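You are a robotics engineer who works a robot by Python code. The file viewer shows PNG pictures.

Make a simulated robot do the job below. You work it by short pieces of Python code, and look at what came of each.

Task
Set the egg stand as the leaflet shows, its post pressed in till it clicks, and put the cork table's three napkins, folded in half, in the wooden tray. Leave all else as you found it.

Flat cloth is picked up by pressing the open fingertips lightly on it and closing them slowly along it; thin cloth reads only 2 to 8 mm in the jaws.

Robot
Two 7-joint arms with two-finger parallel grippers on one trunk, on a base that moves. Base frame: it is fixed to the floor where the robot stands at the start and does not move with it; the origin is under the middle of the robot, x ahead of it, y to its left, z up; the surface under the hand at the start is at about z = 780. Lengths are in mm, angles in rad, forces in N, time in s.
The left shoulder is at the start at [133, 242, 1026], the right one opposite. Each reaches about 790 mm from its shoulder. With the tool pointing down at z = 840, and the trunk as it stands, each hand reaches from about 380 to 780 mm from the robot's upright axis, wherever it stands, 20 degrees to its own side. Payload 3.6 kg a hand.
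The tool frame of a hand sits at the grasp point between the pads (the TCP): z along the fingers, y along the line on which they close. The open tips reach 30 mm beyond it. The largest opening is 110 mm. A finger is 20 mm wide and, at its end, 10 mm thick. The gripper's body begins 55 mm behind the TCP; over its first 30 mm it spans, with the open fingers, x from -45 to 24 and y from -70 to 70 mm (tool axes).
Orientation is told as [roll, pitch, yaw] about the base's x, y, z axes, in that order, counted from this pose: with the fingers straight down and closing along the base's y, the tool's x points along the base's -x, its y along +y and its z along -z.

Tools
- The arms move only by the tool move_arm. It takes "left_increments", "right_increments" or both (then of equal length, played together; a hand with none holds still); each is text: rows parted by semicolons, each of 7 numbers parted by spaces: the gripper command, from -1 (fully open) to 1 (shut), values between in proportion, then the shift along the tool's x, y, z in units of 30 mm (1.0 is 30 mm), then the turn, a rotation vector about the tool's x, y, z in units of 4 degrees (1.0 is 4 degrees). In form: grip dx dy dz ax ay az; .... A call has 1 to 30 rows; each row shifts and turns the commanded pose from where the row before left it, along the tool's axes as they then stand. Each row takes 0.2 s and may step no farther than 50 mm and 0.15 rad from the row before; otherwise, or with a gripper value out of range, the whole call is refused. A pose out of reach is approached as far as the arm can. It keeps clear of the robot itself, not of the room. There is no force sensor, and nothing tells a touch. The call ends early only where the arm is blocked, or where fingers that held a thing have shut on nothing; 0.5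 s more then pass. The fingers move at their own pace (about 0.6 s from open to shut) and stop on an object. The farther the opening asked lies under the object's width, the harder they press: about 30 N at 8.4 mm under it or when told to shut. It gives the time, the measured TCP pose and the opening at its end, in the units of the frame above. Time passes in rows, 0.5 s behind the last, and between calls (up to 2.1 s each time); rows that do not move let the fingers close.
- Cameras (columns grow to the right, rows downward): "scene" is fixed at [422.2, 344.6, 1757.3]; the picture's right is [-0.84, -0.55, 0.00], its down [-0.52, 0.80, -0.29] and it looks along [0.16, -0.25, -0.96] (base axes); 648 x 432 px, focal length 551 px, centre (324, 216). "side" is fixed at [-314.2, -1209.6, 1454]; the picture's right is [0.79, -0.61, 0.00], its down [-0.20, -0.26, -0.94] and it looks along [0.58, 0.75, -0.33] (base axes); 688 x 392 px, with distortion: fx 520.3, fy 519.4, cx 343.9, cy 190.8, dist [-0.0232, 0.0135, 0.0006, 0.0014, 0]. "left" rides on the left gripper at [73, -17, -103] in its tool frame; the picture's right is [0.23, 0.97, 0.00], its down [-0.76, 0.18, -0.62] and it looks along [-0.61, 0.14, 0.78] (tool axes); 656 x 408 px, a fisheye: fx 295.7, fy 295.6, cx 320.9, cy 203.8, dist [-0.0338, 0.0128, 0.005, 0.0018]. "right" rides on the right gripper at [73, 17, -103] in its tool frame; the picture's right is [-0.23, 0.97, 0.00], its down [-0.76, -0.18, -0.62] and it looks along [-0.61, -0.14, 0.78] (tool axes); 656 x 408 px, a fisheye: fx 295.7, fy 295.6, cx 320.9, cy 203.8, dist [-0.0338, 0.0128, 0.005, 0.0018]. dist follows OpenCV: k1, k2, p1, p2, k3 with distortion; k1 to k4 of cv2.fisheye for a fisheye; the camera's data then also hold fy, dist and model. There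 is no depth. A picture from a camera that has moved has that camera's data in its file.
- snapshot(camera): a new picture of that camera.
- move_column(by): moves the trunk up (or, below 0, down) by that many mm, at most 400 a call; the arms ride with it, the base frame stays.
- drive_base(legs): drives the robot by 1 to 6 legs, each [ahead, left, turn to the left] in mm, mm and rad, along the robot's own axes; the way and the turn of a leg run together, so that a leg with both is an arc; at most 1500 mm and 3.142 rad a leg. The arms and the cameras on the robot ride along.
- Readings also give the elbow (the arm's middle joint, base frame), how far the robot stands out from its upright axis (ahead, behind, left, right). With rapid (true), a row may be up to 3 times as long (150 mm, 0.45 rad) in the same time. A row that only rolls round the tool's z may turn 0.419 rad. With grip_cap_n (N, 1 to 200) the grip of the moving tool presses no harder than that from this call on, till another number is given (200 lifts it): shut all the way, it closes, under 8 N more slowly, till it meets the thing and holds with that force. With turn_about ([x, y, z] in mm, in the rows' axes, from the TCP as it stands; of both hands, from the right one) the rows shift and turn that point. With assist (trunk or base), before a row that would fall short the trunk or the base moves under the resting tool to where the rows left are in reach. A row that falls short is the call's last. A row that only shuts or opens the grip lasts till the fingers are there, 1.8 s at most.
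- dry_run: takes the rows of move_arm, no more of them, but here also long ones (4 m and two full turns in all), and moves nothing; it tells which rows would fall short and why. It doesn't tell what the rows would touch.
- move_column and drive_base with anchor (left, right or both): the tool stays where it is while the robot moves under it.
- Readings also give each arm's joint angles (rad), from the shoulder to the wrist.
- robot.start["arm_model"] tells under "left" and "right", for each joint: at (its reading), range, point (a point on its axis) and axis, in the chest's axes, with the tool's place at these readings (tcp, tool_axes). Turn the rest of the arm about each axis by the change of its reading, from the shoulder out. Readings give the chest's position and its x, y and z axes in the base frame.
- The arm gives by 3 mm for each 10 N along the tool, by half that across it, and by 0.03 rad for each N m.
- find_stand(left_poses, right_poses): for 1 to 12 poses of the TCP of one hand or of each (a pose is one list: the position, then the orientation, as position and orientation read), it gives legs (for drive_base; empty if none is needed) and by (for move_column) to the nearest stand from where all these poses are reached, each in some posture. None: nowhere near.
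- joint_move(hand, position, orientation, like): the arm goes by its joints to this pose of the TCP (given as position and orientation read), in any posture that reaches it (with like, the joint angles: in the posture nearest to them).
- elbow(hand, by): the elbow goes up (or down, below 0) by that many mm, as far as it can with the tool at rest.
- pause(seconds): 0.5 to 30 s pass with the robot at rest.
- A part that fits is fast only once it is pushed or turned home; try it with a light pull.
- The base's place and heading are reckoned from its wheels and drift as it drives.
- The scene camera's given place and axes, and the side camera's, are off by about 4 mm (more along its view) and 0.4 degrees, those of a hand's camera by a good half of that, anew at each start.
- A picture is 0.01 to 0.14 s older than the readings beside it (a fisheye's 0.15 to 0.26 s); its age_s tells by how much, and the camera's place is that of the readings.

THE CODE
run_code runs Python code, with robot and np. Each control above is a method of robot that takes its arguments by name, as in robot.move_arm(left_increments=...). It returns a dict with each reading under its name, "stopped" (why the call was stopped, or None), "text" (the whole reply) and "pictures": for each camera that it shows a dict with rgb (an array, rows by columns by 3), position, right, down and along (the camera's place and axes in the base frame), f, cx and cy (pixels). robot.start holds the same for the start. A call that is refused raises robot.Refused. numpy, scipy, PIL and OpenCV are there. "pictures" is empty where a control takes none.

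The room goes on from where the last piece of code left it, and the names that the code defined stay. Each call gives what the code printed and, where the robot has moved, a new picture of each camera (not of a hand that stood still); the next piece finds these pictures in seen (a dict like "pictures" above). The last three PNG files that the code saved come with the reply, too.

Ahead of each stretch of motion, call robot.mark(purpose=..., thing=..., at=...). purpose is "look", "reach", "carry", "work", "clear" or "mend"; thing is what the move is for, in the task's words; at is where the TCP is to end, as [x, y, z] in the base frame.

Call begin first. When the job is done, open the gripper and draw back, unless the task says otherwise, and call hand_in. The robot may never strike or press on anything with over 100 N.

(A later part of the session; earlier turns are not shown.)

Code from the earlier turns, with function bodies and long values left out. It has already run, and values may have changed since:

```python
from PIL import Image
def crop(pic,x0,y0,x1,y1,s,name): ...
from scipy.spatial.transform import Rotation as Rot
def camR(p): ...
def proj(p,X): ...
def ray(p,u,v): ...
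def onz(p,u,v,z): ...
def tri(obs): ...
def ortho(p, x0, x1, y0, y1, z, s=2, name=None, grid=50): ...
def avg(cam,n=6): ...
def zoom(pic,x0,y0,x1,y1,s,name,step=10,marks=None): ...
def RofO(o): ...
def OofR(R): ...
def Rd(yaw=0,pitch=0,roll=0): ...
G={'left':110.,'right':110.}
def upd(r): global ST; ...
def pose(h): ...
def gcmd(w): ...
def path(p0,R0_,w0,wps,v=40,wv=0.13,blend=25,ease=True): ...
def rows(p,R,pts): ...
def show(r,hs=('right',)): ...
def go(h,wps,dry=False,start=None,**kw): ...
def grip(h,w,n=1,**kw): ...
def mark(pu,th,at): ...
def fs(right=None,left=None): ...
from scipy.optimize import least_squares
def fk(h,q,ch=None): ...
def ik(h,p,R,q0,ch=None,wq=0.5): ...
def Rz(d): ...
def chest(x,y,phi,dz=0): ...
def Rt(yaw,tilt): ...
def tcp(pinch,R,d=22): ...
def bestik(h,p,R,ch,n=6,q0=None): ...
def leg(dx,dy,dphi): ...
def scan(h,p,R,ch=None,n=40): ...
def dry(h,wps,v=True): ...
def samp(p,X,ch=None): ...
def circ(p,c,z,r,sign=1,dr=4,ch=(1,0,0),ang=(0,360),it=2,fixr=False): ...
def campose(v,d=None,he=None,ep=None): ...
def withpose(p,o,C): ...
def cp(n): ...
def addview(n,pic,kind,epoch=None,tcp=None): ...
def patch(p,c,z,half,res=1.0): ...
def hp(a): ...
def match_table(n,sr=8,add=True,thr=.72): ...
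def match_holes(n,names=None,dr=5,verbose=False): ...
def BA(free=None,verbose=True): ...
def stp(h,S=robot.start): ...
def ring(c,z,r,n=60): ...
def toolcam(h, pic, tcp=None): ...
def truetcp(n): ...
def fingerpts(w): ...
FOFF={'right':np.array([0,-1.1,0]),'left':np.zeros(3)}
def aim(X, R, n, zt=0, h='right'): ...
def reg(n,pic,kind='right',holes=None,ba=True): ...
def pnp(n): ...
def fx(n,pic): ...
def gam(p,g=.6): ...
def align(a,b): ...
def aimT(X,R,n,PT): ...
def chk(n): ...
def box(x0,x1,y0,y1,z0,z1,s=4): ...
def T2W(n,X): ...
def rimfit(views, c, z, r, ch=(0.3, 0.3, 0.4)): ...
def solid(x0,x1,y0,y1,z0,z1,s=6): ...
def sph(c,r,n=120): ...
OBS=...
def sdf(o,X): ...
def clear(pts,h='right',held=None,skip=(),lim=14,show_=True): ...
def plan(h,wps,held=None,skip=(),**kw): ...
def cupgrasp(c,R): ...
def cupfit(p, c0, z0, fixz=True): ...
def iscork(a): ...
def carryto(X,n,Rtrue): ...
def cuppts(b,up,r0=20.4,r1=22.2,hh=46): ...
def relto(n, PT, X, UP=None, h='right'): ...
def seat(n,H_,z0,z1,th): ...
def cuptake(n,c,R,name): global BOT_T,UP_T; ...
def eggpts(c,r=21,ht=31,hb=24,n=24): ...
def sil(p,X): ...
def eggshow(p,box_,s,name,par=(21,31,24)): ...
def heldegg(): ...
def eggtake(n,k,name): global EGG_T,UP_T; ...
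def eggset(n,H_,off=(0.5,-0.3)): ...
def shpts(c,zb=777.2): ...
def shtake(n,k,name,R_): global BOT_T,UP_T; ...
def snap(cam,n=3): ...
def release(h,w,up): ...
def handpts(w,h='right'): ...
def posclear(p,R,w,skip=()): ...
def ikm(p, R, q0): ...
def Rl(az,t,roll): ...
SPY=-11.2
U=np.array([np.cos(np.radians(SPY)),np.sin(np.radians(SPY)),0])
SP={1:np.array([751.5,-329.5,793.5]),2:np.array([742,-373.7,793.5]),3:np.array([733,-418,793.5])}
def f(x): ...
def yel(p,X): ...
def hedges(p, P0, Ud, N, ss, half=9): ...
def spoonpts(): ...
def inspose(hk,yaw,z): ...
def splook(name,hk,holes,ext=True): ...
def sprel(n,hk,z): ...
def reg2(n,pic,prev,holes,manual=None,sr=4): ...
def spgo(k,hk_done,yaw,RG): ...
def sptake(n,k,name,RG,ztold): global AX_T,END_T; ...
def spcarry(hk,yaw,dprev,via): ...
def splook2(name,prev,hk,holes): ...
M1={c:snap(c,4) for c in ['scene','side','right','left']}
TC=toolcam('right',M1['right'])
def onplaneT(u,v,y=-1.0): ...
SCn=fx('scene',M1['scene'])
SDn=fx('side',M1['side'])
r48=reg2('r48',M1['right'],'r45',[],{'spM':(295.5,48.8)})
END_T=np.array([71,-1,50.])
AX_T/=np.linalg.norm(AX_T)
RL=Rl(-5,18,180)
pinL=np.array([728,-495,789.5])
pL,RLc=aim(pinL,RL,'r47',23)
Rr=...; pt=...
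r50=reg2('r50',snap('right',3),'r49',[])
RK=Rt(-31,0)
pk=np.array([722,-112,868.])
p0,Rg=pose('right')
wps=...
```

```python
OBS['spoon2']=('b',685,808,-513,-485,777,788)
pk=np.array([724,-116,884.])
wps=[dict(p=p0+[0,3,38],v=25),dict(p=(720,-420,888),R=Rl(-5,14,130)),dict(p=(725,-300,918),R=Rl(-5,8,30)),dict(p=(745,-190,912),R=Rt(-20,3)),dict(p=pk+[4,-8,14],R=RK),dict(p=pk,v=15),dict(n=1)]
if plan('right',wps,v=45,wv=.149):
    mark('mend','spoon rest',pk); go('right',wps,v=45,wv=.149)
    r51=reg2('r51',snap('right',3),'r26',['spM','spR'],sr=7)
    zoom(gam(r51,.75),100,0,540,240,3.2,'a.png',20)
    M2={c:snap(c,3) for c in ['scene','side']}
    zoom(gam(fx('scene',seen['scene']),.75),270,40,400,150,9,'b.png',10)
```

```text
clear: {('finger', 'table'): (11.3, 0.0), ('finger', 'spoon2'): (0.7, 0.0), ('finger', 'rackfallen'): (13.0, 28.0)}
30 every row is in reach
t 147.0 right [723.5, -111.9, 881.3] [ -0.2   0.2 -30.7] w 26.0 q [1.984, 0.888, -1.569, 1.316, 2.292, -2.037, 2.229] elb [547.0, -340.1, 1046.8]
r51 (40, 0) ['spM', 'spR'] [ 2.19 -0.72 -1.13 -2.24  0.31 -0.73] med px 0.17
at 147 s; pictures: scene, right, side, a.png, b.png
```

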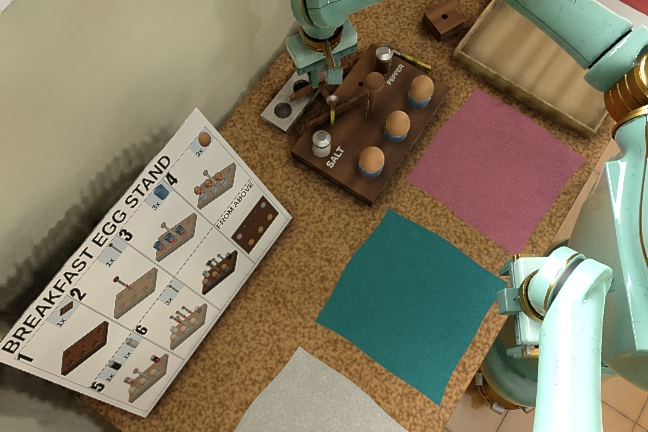

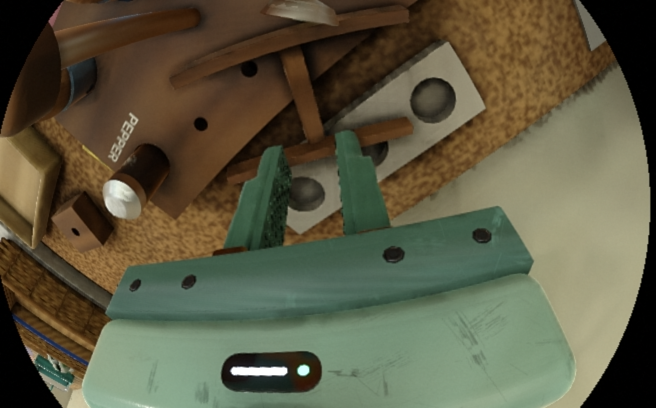

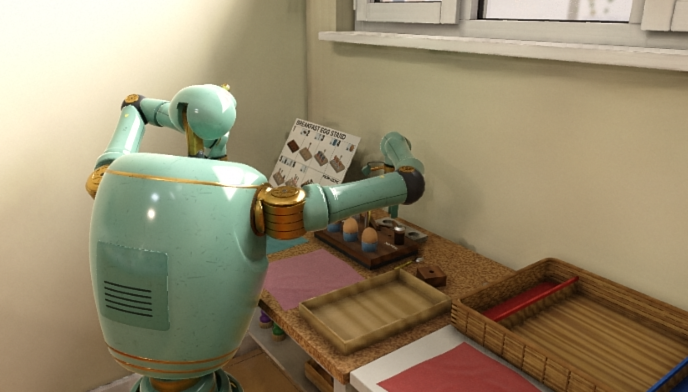

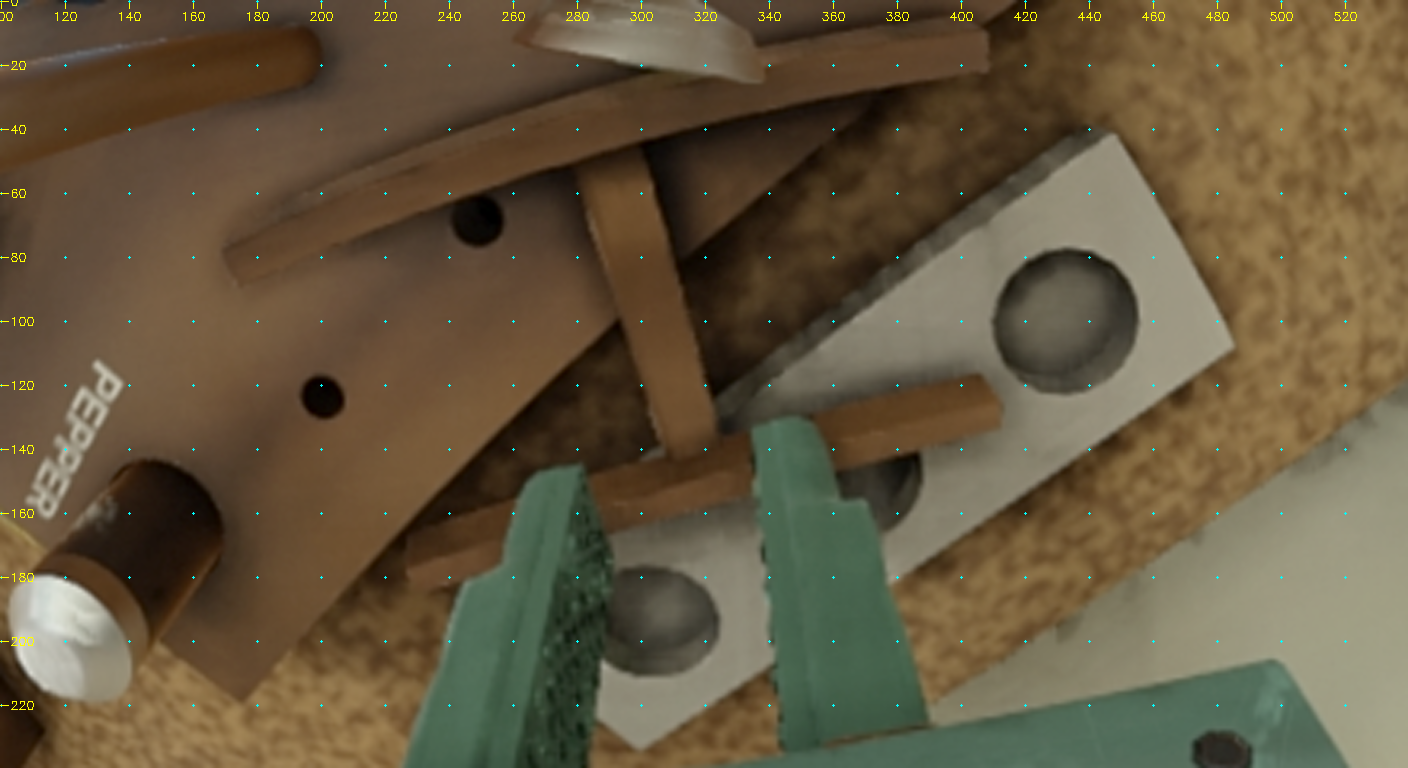

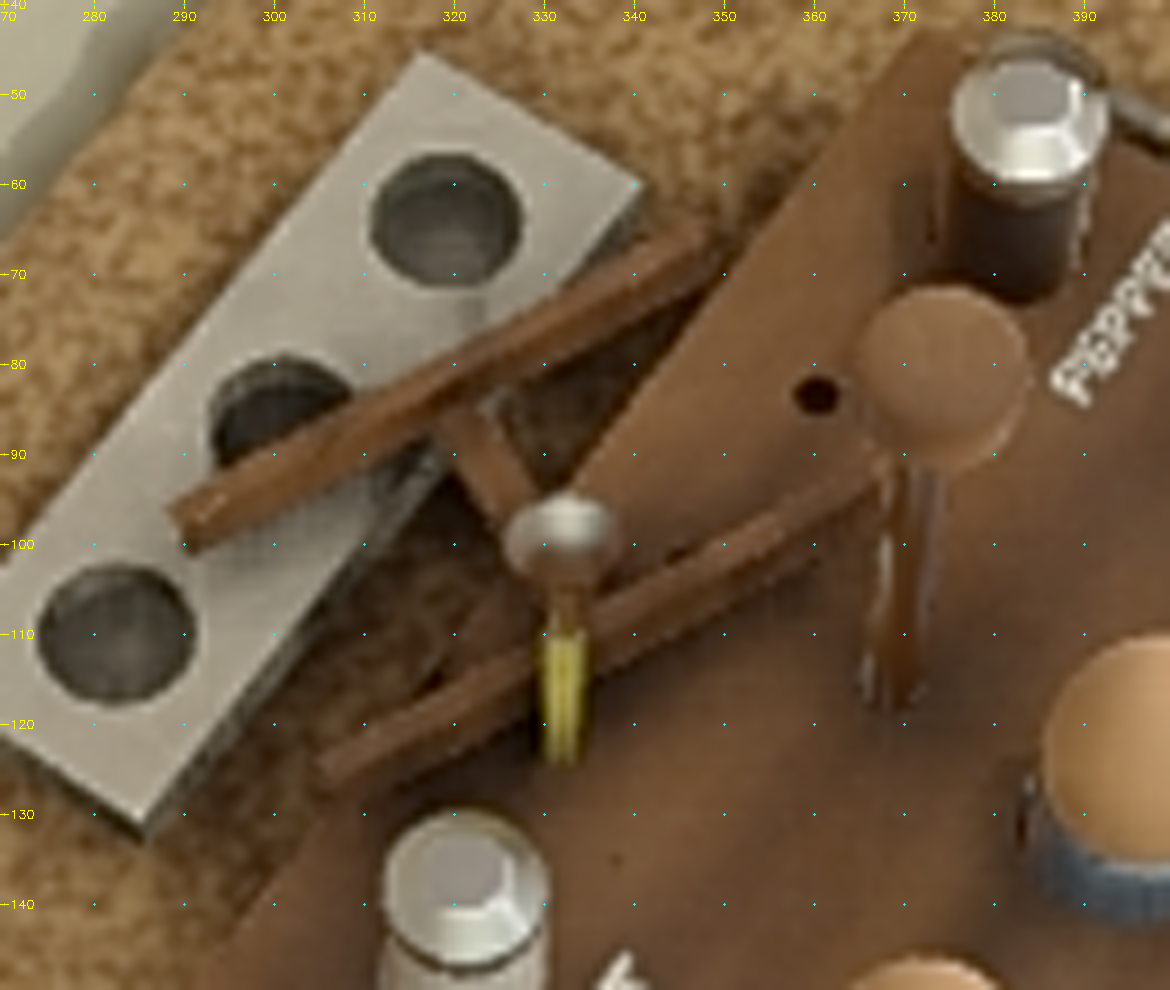

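```python
def rackpts(Lh=64,sep=38,hs=7,hr=12.6,up=True):
    X=np.r_[box(-sep-4,-sep+4,-Lh,Lh,0,hr,3),box(sep-4,sep+4,-Lh,Lh,0,hr,3),box(-sep+4,sep-4,-5,5,0 if up else hr-hs,hs if up else hr,3)]; return X
C0=SP[2]+4.5*U; C0[2]=777.2; RR0=Rz(SPY)
SC2=fx('scene',seen['scene'])
hr=12.6
ob=[(r51,(-42,-64,hr),169.5,79),(r51,(-34,-64,hr),175,89),(r51,(-42,64,hr),408,8.5),(r51,(-34,64,hr),408.5,22),(r51,(34,-64,hr),226.5,173),(r51,(42,-64,hr),228,182),(r51,(34,64,hr),412,124),(r51,(42,64,hr),413,132),(r51,(34,64,0),406,116.5),
(SC2,(42,64,hr),288.3,96.5),(SC2,(-34,64,hr),304.7,124),(SC2,(42,-64,hr),347,63.5),(r48,(-34,-64,0),364,49),(r48,(-34,-64,hr),363,66),(r48,(42,64,hr),136,89)]
def f(x):
    R=Rot.from_rotvec(x[3:6]).as_matrix(); return np.concatenate([(proj(p,R@np.array(X,float)+x[:3])-[u,v])*(2 if p is SC2 else 1) for p,X,u,v in ob])
s=least_squares(f,[703,-100,805,0,.2,-.54],loss='soft_l1'); print(s.x,s.fun.round(1)); RKc=s.x[:3]; RKR=Rot.from_rotvec(s.x[3:]).as_matrix(); print(RKR*100)
zoom(gam(r51,.7),160,0,430,200,5,'a.png',20,marks=proj(r51,rackpts()@RKR.T+RKc))
zoom(gam(r48,.7),120,0,390,140,5,'b.png',20,marks=proj(r48,rackpts()@RKR.T+RKc))
q=cp('r20'); zoom(gam(q,.6),380,0,560,150,7,'c.png',20,marks=proj(q,rackpts()@RR0.T+C0))
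```

```text
[ 700.84 -100.38  813.97   -0.07    0.26   -0.54] [-0.9 -2.2 -0.1 -0.2 -0.6  0.9  0.1  1.1 -2.7  1.5  0.7  0.5  0.6 -1.8 -0.4 -0.3 -0.8 -4.4  0.7 -1.4 -0.7 -1.7  0.   2.2 -2.  -1.  -2.2  0.4  2.8
  3.6]
[[ 82.86  49.5   26.15]
 [-51.3   85.84   0.08]
 [-22.41 -13.48  96.52]]
at 147 s; pictures: a.png, b.png, c.png
```

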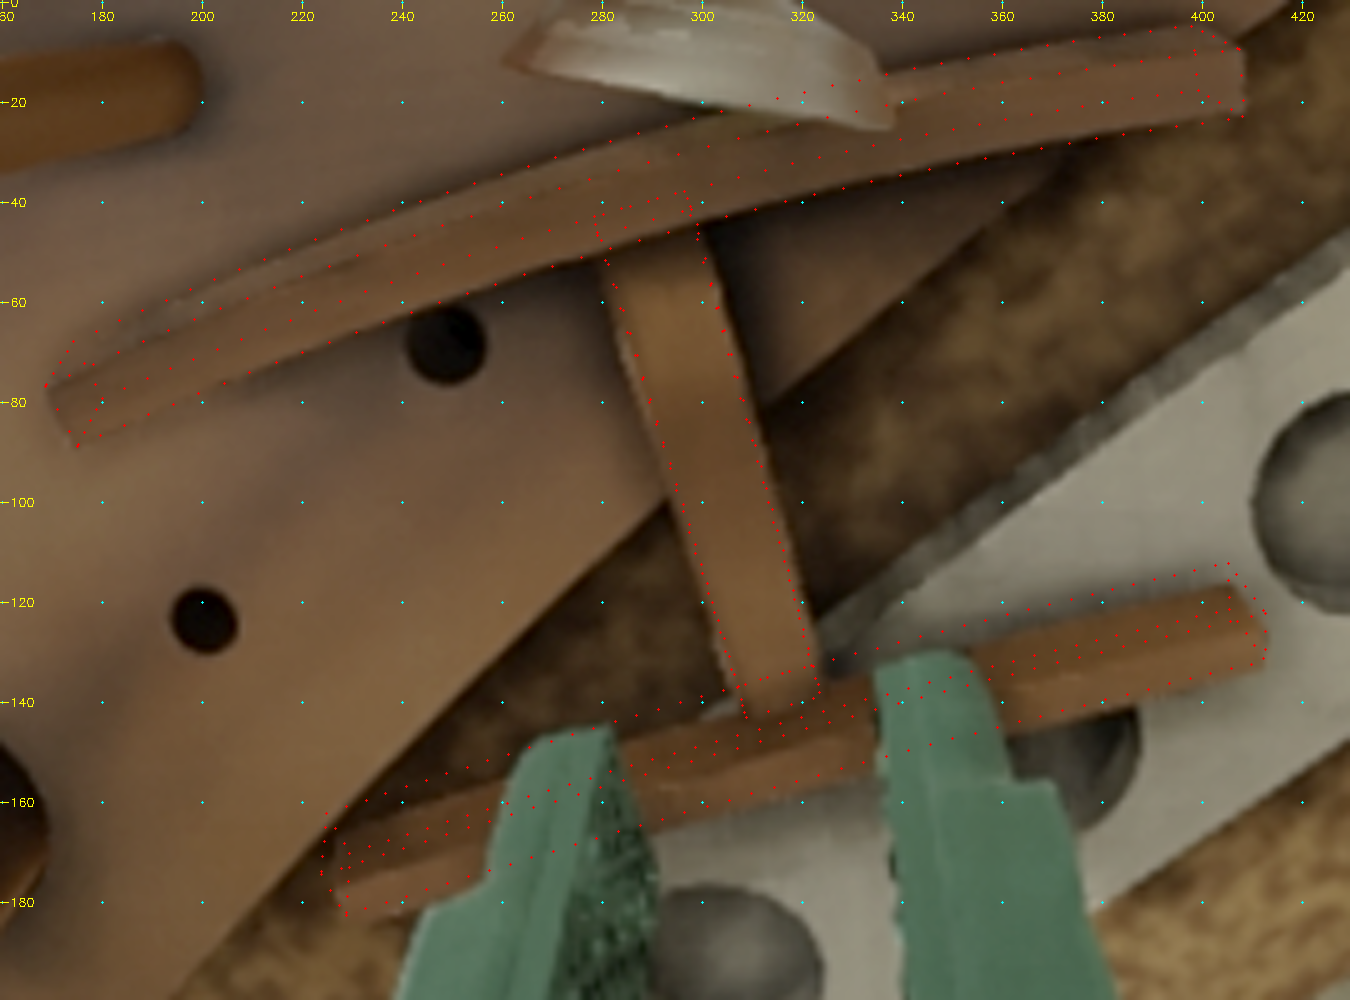

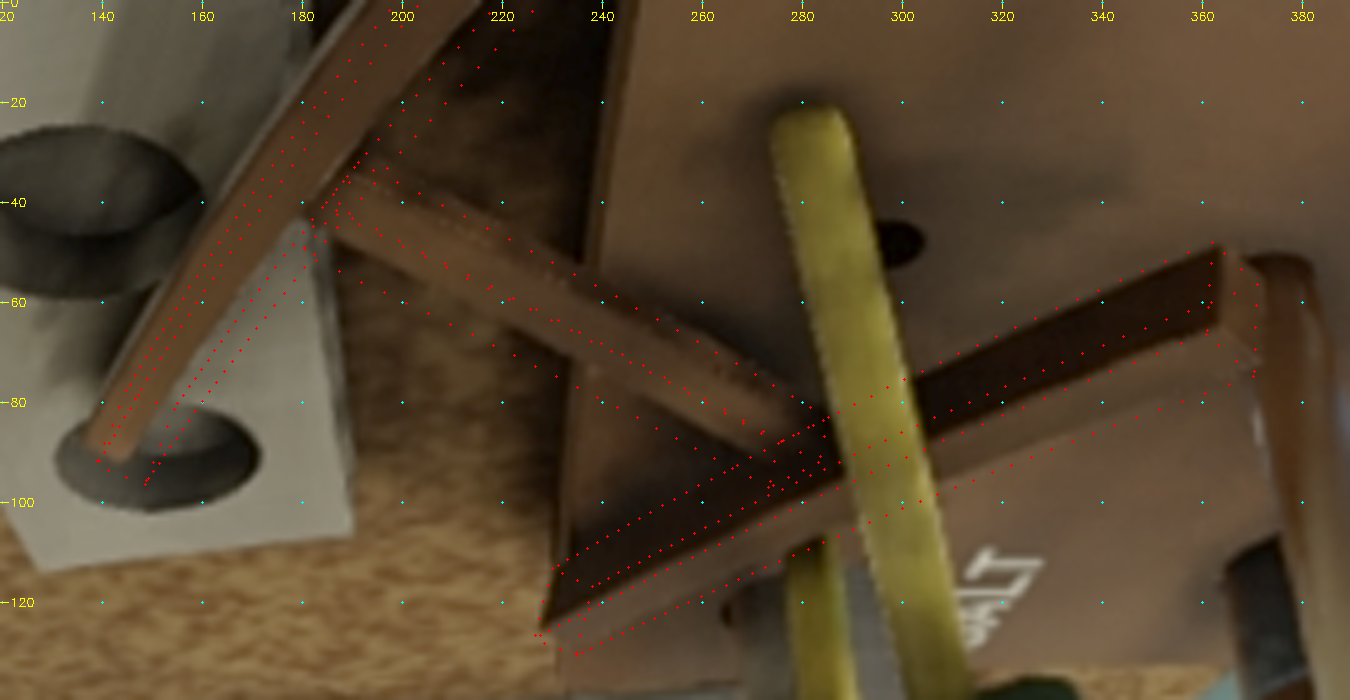

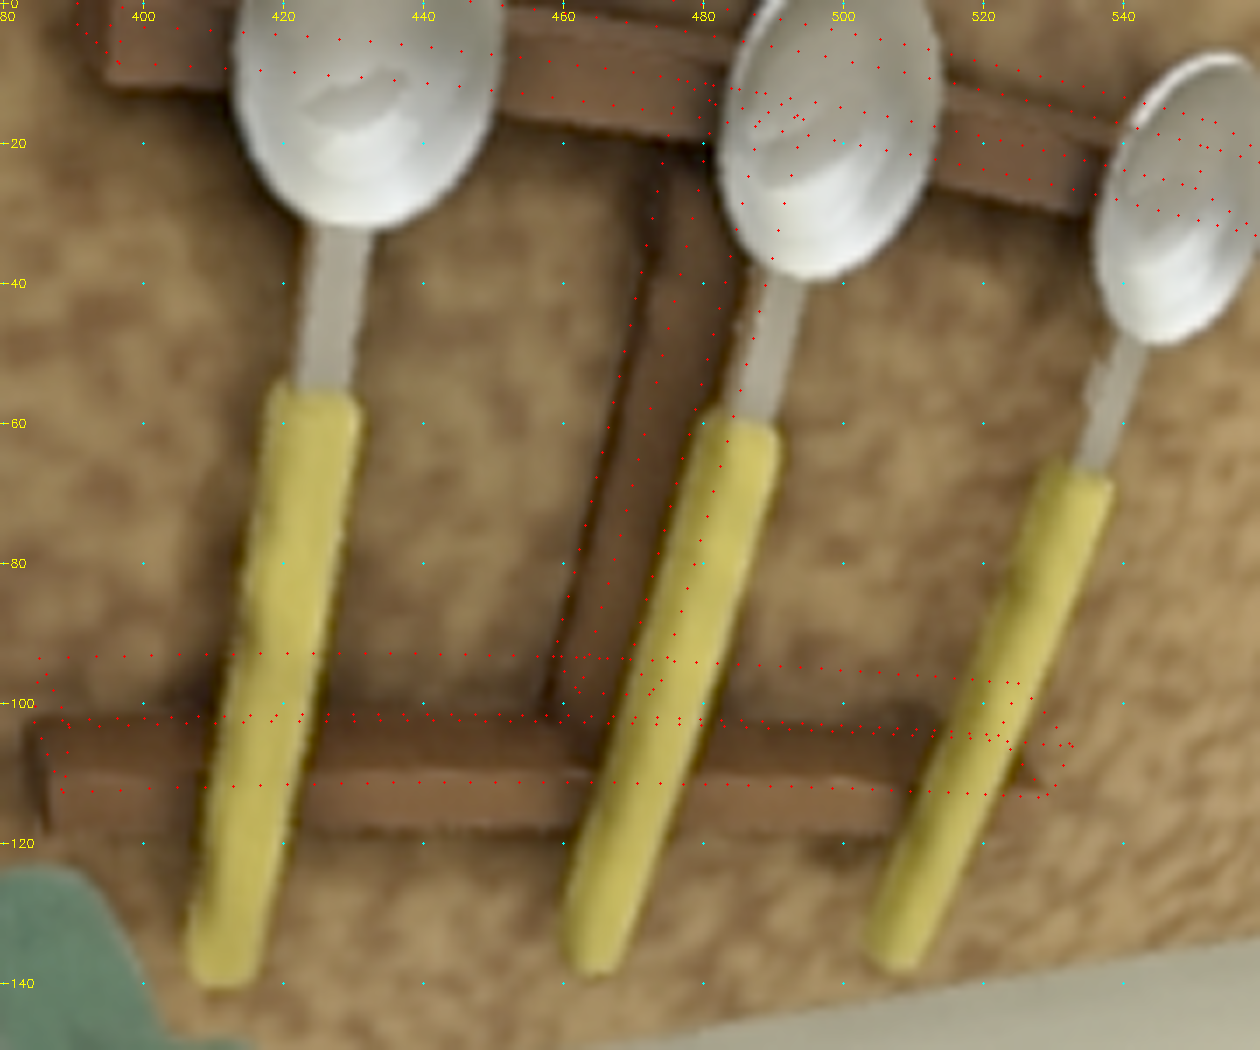

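```python
import inspect
print(pose('right'), G)
```

```text
(array([ 723.5, -111.9,  881.3]), array([[-0.86,  0.51, -0.  ],
       [ 0.51,  0.86, -0.  ],
       [ 0.  , -0.  , -1.  ]])) {'left': 110.0, 'right': np.float64(26.0)}
at 147 s; pictures: none, as the robot has not moved
```

```python
q=snap('right',3); s_=fx('scene',snap('scene',3)); sd=fx('side',snap('side',3))
q51=cp('r51'); q51['rgb']=q['rgb']
X=rackpts()@RKR.T+RKc
zoom(gam(q51),140,0,520,300,3,'a.png',20,marks=proj(q51,X))
zoom(gam(s_),200,0,440,160,5,'b.png',20)
Image.fromarray(s_['rgb']).resize((1296,864),Image.BICUBIC).save('c.png')
print(RKc,RKR); print(OBS.keys())
```

```text
[ 700.84 -100.38  813.97] [[ 0.83  0.49  0.26]
 [-0.51  0.86  0.  ]
 [-0.22 -0.13  0.97]]
dict_keys(['postshaft', 'knob', 'stand', 'table', 'block', 'eggtray', 'tray', 'wall', 'basket', 'leaflet', 'cupinL', 'cupinM', 'cupinR', 'saltin', 'pepperin', 'spoonspL', 'rackfallen', 'spoon3', 'spoon2'])
at 147 s; pictures: a.png, b.png, c.png
```

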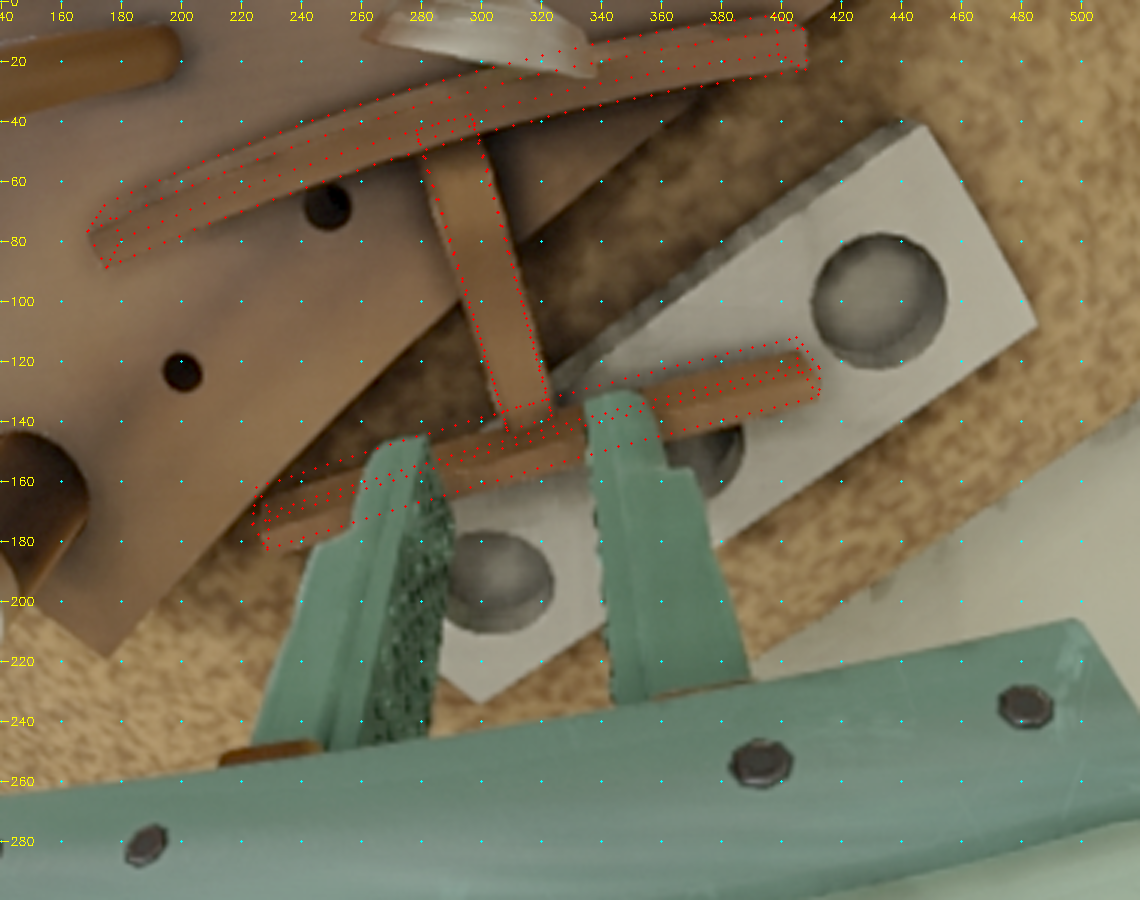

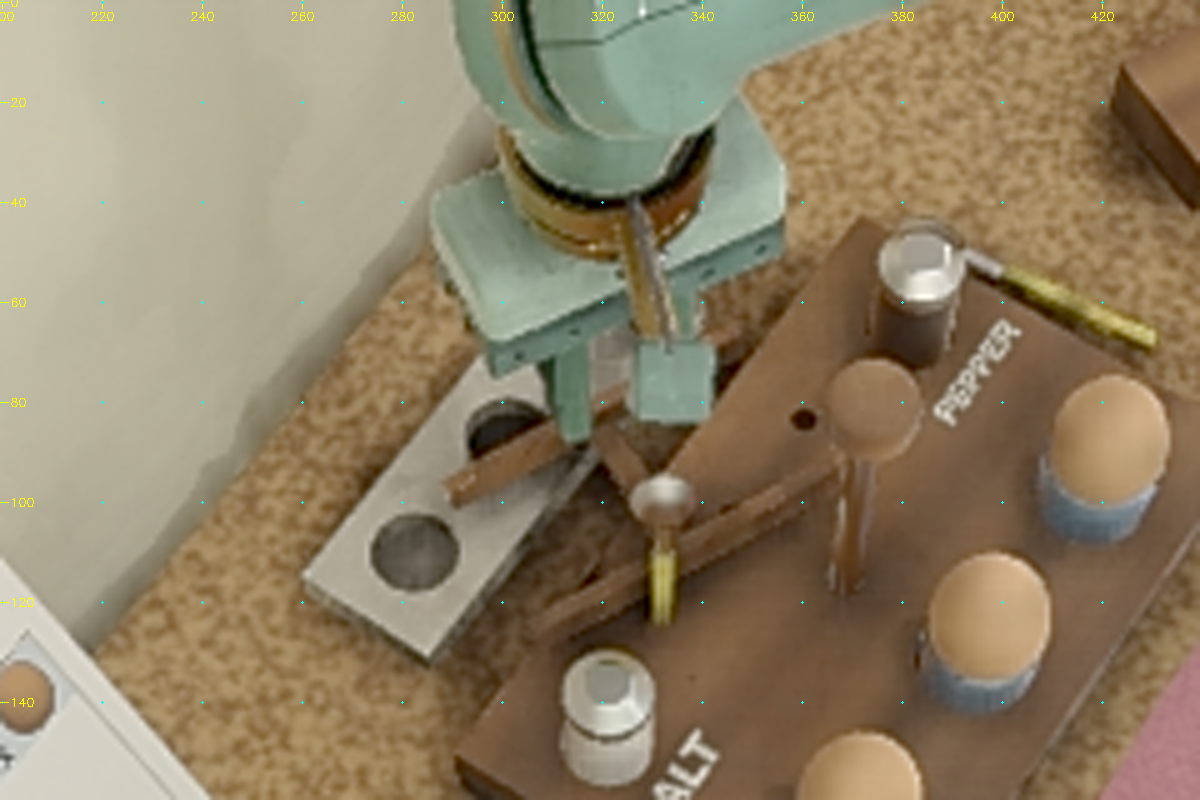

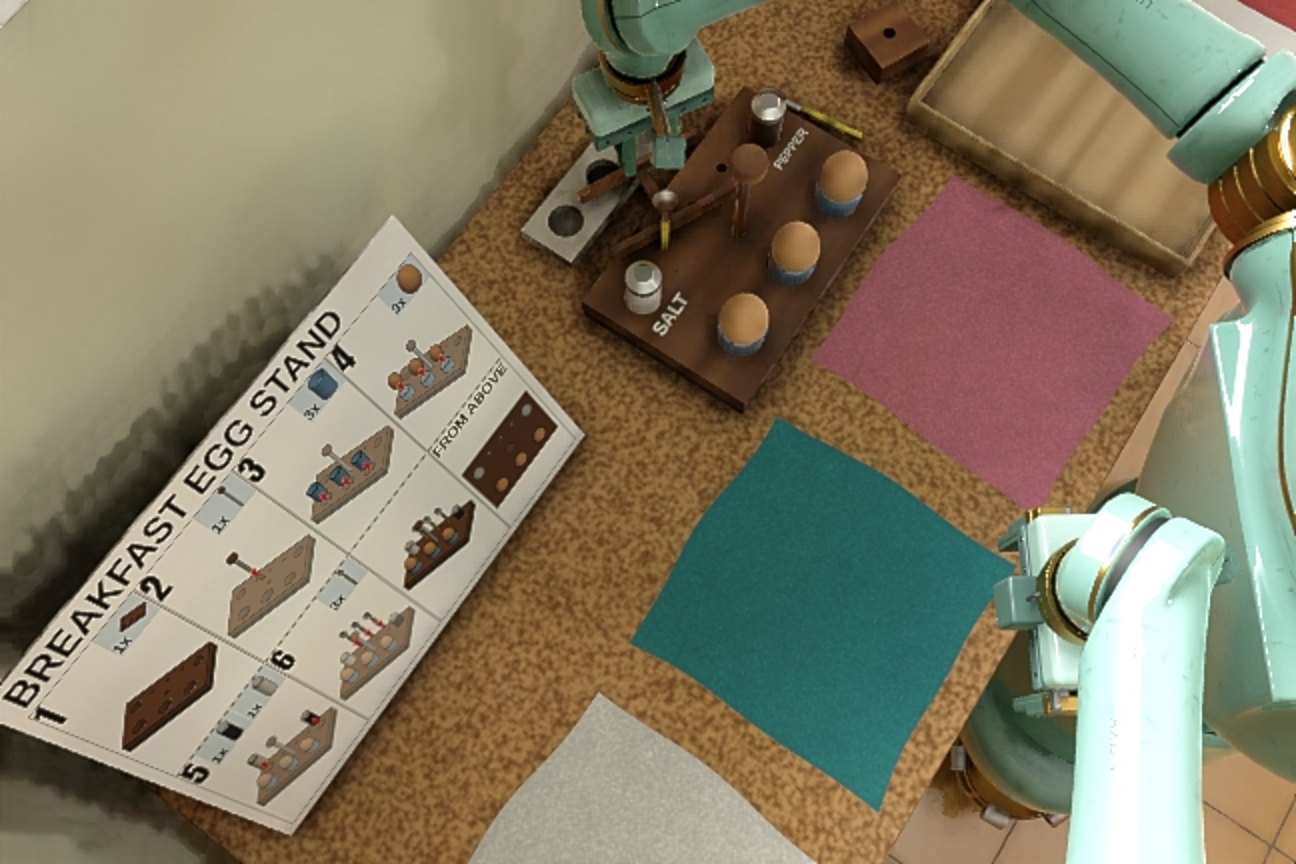

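```python
def boxedges(x0,x1,y0,y1,z0,z1,st=2):
    L=[]
    for a in (x0,x1):
        for b in (y0,y1): L+= [[a,b,z] for z in np.arange(z0,z1+.1,st)]
        for c in (z0,z1): L+= [[a,y,c] for y in np.arange(y0,y1+.1,st)]
    for b in (y0,y1):
        for c in (z0,z1): L+=[[x,b,c] for x in np.arange(x0,x1+.1,st)]
    return np.array(L)
zoom(gam(q51),160,0,420,200,5,'a.png',10)
zoom(gam(s_),280,55,380,135,13,'b.png',10,marks=proj(s_,X))
u,v=proj(sd,RKc).astype(int); print(u,v)
zoom(gam(sd),u-45,v-35,u+45,v+25,14,'c.png',10,marks=proj(sd,X))
```

```text
384 225
at 147 s; pictures: a.png, b.png, c.png
```

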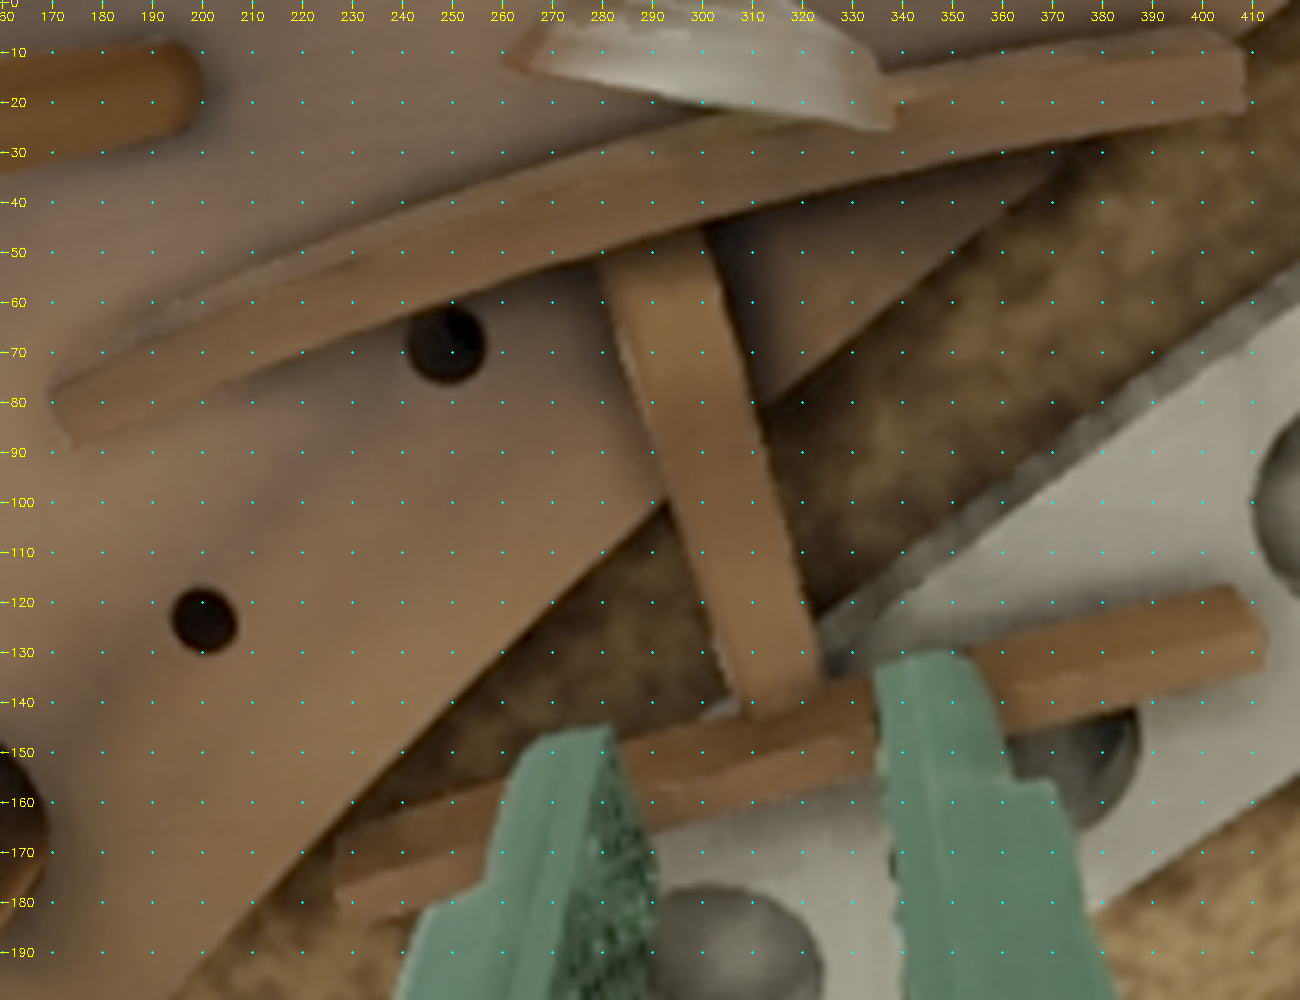

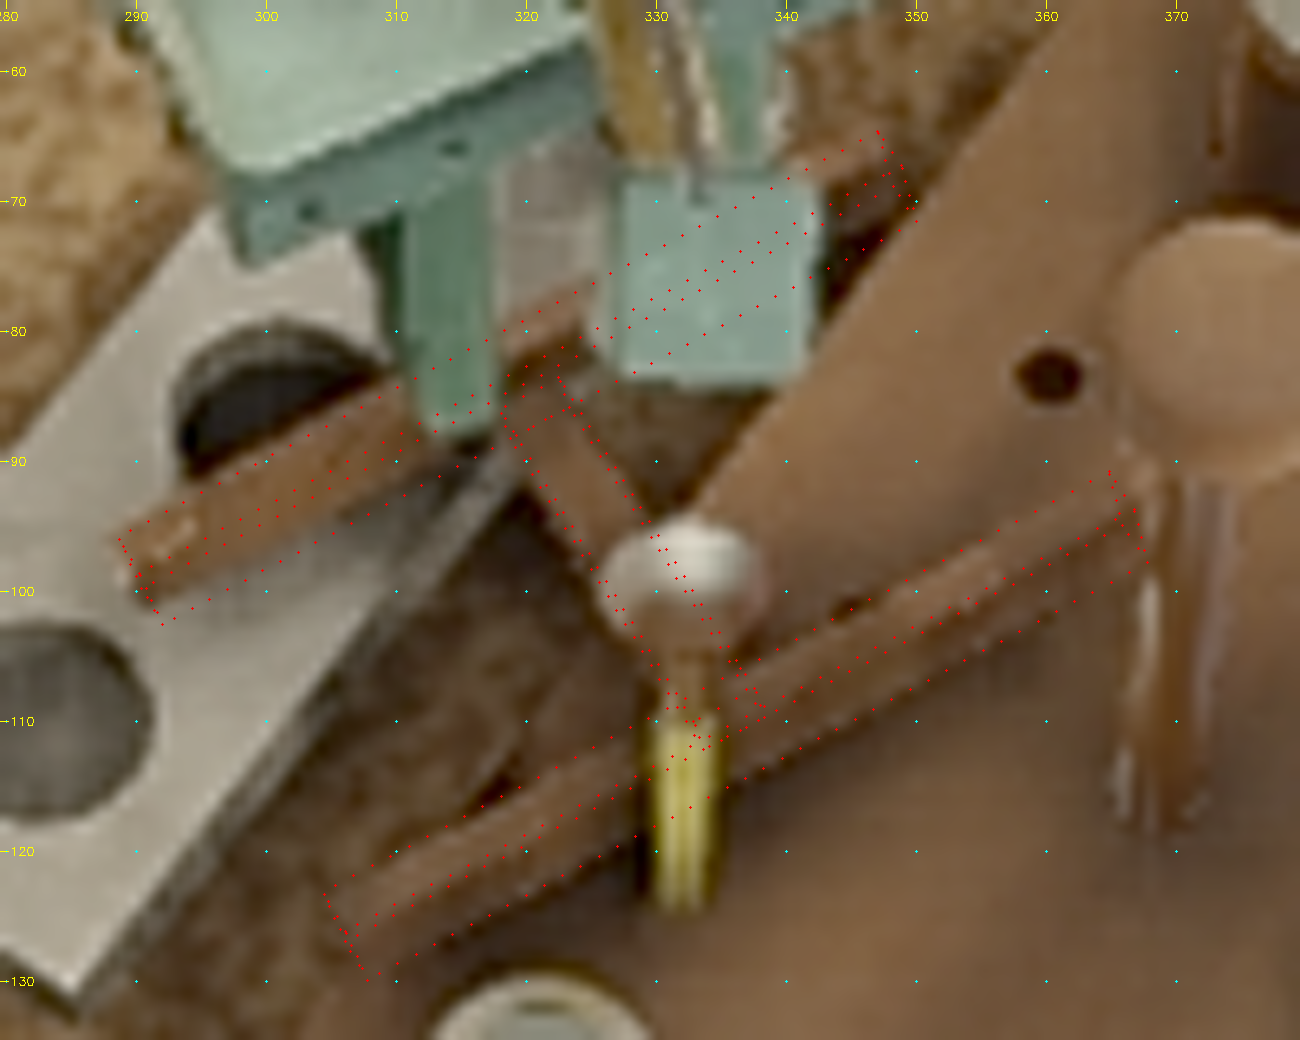

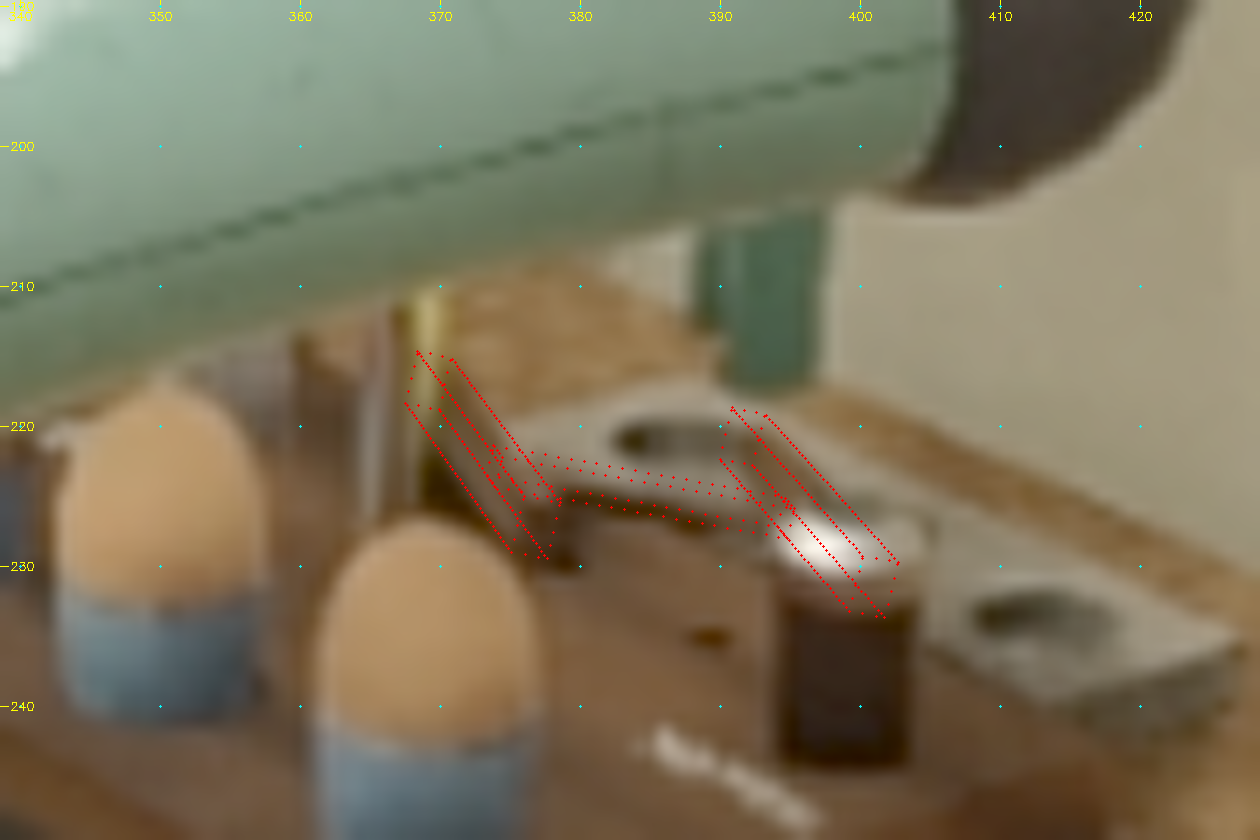

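```python
from scipy.optimize import least_squares
def rk(x):
    R=Rot.from_rotvec(x[3:6]).as_matrix()@RKR; c=RKc+x[:3]; hA,hB,sep,Lh,wr=x[6:11]
    P=lambda a,b,z: c+R@np.array([a,b,z])
    return R,c,P,hA,hB,sep,Lh,wr
def res(x):
    R,c,P,hA,hB,sep,Lh,wr=rk(x); r=[]
    obs=[((sep-wr,-Lh,0),(226.3,168)),((sep-wr,-Lh,hB),(226.5,176.5)),((sep+wr,-Lh,hB),(228.5,183.5)),((sep-wr,Lh,0),(405.5,116.3)),((sep-wr,Lh,hB),(411,123)),((sep+wr,Lh,hB),(413,131.5)),
         ((-sep-wr,-Lh,hA),(169.5,78)),((-sep+wr,-Lh,hA),(174.5,89)),((-sep-wr,Lh,hA),(408.5,11)),((-sep+wr,Lh,hA),(408.7,21.5)),((-sep-wr,Lh,0),(401.5,5))]
    for a,uv in obs: r+=list(proj(q51,P(*a))-uv)
    for a,uv in [((sep+wr,Lh,hB),(288.3,96)),((sep-wr,Lh,0),(291.3,101.6)),((sep+wr,-Lh,hB),(347.2,64.2)),((-sep+wr,Lh,hA),(304.7,123)),((-sep+wr,-Lh,hA),(365,90.7))]: r+=list((proj(s_,P(*a))-uv)*2)
    r+=[(Lh-64)/1.5,(wr-4)/.5]
    return np.array(r)
o=least_squares(res,[0,0,0,0,0,0,12.6,10,38,64,4]); print(o.x,np.round(o.fun,1))
RKR2,RKc2,P_,hA,hB,sep,Lh,wr=rk(o.x); print(RKc2,RKR2)
for s in(-20,0,10,20,30): print(s,P_(s,0,0),P_(s,0,6))
# spine edges
for uv in [(279,52),(300.5,47),(306.5,138),(324.5,134)]:
    o_,d_=ray(q51,*uv) if len(inspect.signature(ray).parameters)==3 else ray(q51,uv)
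    for hz in (4,6,8):
        t=(hz-RKR2[:,2]@(o_-RKc2))/(RKR2[:,2]@d_); print(uv,hz,RKR2.T@(o_+t*d_-RKc2))
print(OBS['spoonspL'],OBS['eggtray'],OBS['stand'],OBS['rackfallen'])
```

```text
[ 1.52 -0.2   2.98  0.    0.03 -0.    9.01  9.11 39.05 64.07  3.51] [-0.3 -0.7 -0.9  0.   1.3 -0.2  0.9 -0.4  0.8  0.5 -1.3  0.  -1.   0.3 -0.3 -0.2 -0.4 -0.9  0.3  0.5 -0.6  1.2  0.4  0.1 -0.1 -0.6 -1.1  0.2 -0.7
  1.  -0.6 -0.1  0.  -1. ]
[ 702.36 -100.58  816.95] [[ 0.82  0.49  0.29]
 [-0.51  0.86 -0.  ]
 [-0.25 -0.15  0.96]]
-20 [685.94 -90.31 821.91] [687.67 -90.31 827.66]
0 [ 702.36 -100.58  816.95] [ 704.09 -100.59  822.7 ]
10 [ 710.57 -105.72  814.47] [ 712.3  -105.73  820.21]
20 [ 718.78 -110.86  811.99] [ 720.51 -110.87  817.73]
30 [ 726.99 -116.    809.5 ] [ 728.73 -116.01  815.25]
Traceback (most recent call last):
  File "code77", line 19, in <module>
    o_,d_=ray(q51,*uv) if len(inspect.signature(ray).parameters)==3 else ray(q51,uv)
    ^^^^^
ValueError: too many values to unpack (expected 2)
at 147 s; pictures: none, as the robot has not moved
```

```python
for uv in [(279,52),(300.5,47),(306.5,138),(324.5,134)]:
    d_=np.array(ray(q51,*uv) if len(inspect.signature(ray).parameters)==3 else ray(q51,uv)).ravel(); o_=np.array(q51['position'])
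    for hz in (3,5,7):
        t=(hz-RKR2[:,2]@(o_-RKc2))/(RKR2[:,2]@d_); print(uv,hz,RKR2.T@(o_+t*d_-RKc2))
print(OBS['spoonspL'],OBS['eggtray'],OBS['stand'],OBS['rackfallen'])
print(P_(39,-64,0),P_(39,0,0),P_(-39,-64,0))
```

```text
(279, 52) 3 [-31.83  -6.12   3.  ]
(279, 52) 5 [-32.57  -6.07   5.  ]
(279, 52) 7 [-33.32  -6.02   7.  ]
(300.5, 47) 3 [-31.19   5.31   3.  ]
(300.5, 47) 5 [-31.94   5.2    5.  ]
(300.5, 47) 7 [-32.7   5.1   7. ]
(306.5, 138) 3 [29.94 -5.66  3.  ]
(306.5, 138) 5 [28.36 -5.62  5.  ]
(306.5, 138) 7 [26.79 -5.57  7.  ]
(324.5, 134) 3 [30.82  6.11  3.  ]
(324.5, 134) 5 [29.24  6.    5.  ]
(324.5, 134) 7 [27.65  5.88  7.  ]
('c', 669, -62, 13, 813, 914) ('b', 736, 806, -201, -11, 777, 792) ('b', 517, 700, -251, 32, 770, 813.4) ('b', 635, 772, -178, -25, 795, 838)
[ 702.87 -175.53  816.7 ] [ 734.38 -120.63  807.27] [ 638.82 -135.44  836.06]
at 147 s; pictures: none, as the robot has not moved
```

```python
for uv in [(293,100),(313,80),(250,143),(370,34)]: print(onz(q51,*uv,813.4))
RK0=RKc2-2.7*RKR2[:,2]; print(RK0)
OBS['stand']=('b',517,699,-251,32,770,813.4)
def rackgrasp(mis):
    # tool x toward the robot (-spine dir), y = rail dir, z = -rack z; mis = forward tilt relative to the rack
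    Rg=np.c_[-RKR2[:,0],RKR2[:,1],-RKR2[:,2]]@Rot.from_euler('y',-mis,degrees=True).as_matrix()
    return Rg
RF=Rz(-11.2)
for mis in (0,5,8):
    Rg=rackgrasp(mis); tip=RK0+RKR2@[21.5,0,0.0]
    pt=tip-Rg@[0,0,32.4]
    Rf=RF@RKR2.T@Rg; pf=np.array([750,-376,777.5])+RF@RKR2.T@(pt-RK0)
    print(mis,np.degrees(OofR(Rg)),pt,posclear(pt,Rg,20,skip=('rackfallen',)),np.degrees(OofR(Rf)),pf,posclear(pf,Rf,20))
    p1,R1=aim(tip,Rg,'r51',32.4)
    dry('right',[(p1,R1),(p1+[14,-8,40],R1),(np.r_[pf[0],-200,885],Rf),(pf+[0,0,50],Rf),(pf,Rf)])
```

```text
[ 700.99 -108.39  813.4 ]
[700.3  -90.95 813.4 ]
[ 701.25 -149.66  813.4 ]
[701.43 -47.76 813.4 ]
[ 701.58 -100.58  814.37]
0 [ -8.75  14.37 -32.04] [ 728.59 -111.67  840.05] (2.1, 'finger/stand') [  0.    0.  -11.2] [ 771.09 -380.18  809.9 ] (-0.3, 'finger/table')
every row is in reach
5 [ -8.59   9.43 -31.27] [ 726.23 -110.22  840.63] (1.8, 'finger/stand') [  0.   -5.  -11.2] [ 768.32 -379.63  809.78] (-1.2, 'finger/table')
every row is in reach
8 [ -8.53   6.46 -30.82] [ 724.79 -109.35  840.87] (1.8, 'finger/stand') [ -0.   -8.  -11.2] [ 766.67 -379.3   809.58] (-1.7, 'finger/table')
every row is in reach
at 147 s; pictures: scene, side
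```

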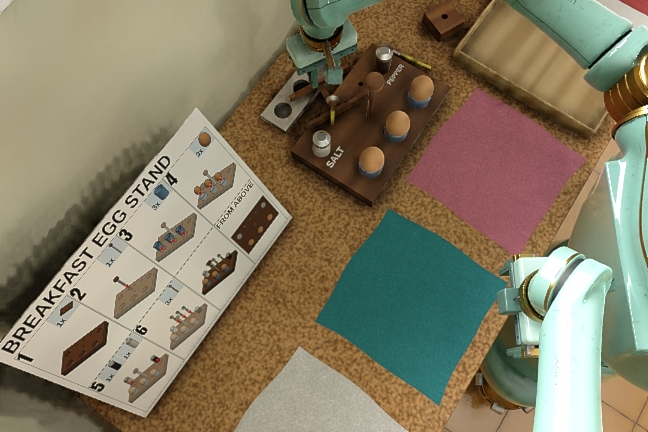

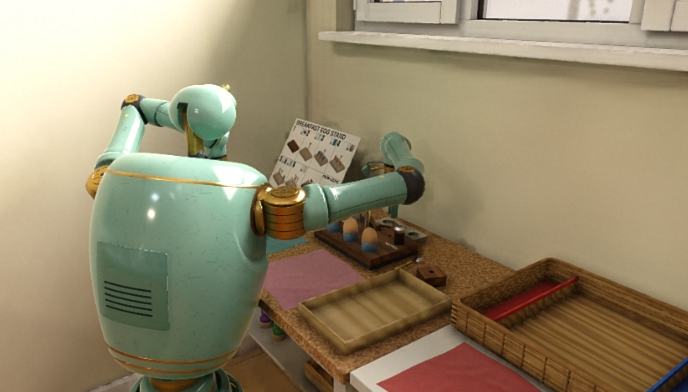

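```python
RGK=rackgrasp(3); TIPK=RK0+RKR2@[21.5,0,0.0]
p1,R1=aim(TIPK,RGK,'r51',32.4)
pre=p1-RGK[:,2]*13
wps=[dict(p=pre,R=R1,w=21,v=15),dict(n=1.5)]
if plan('right',wps,skip=('rackfallen',),wv=.08):
    mark('mend','spoon rest',p1); go('right',wps,wv=.08)
    q=reg2('r52',snap('right',3),'r51',['spM','spR'])
    X=(rackpts(sep=39,hs=7,hr=11.7))@RKR2.T+RK0
    pt,Rr=truetcp('r52'); print(RKR2.T@(pt+Rr@(FOFF['right']+[0,0,32.4])-RK0))
    zoom(gam(q),220,20,420,220,5,'a.png',10,marks=proj(q,X))
```

```text
clear: {('wrist', 'wall'): (13.3, 5.0)}
6 every row is in reach
t 148.3 right [731.2, -110.4, 854.0] [ -8.3  11.7 -31.6] w 20.0 q [1.93, 0.731, -1.602, 0.939, 2.545, -2.208, 2.124] elb [553.9, -291.0, 1034.9]
r52 (38, 0) ['spM', 'spR'] [  1.5    0.69  -0.33  -0.4  -10.67   2.11] med px 0.19
[20.15  1.04 13.94]
at 148 s; pictures: scene, right, side, a.png
```

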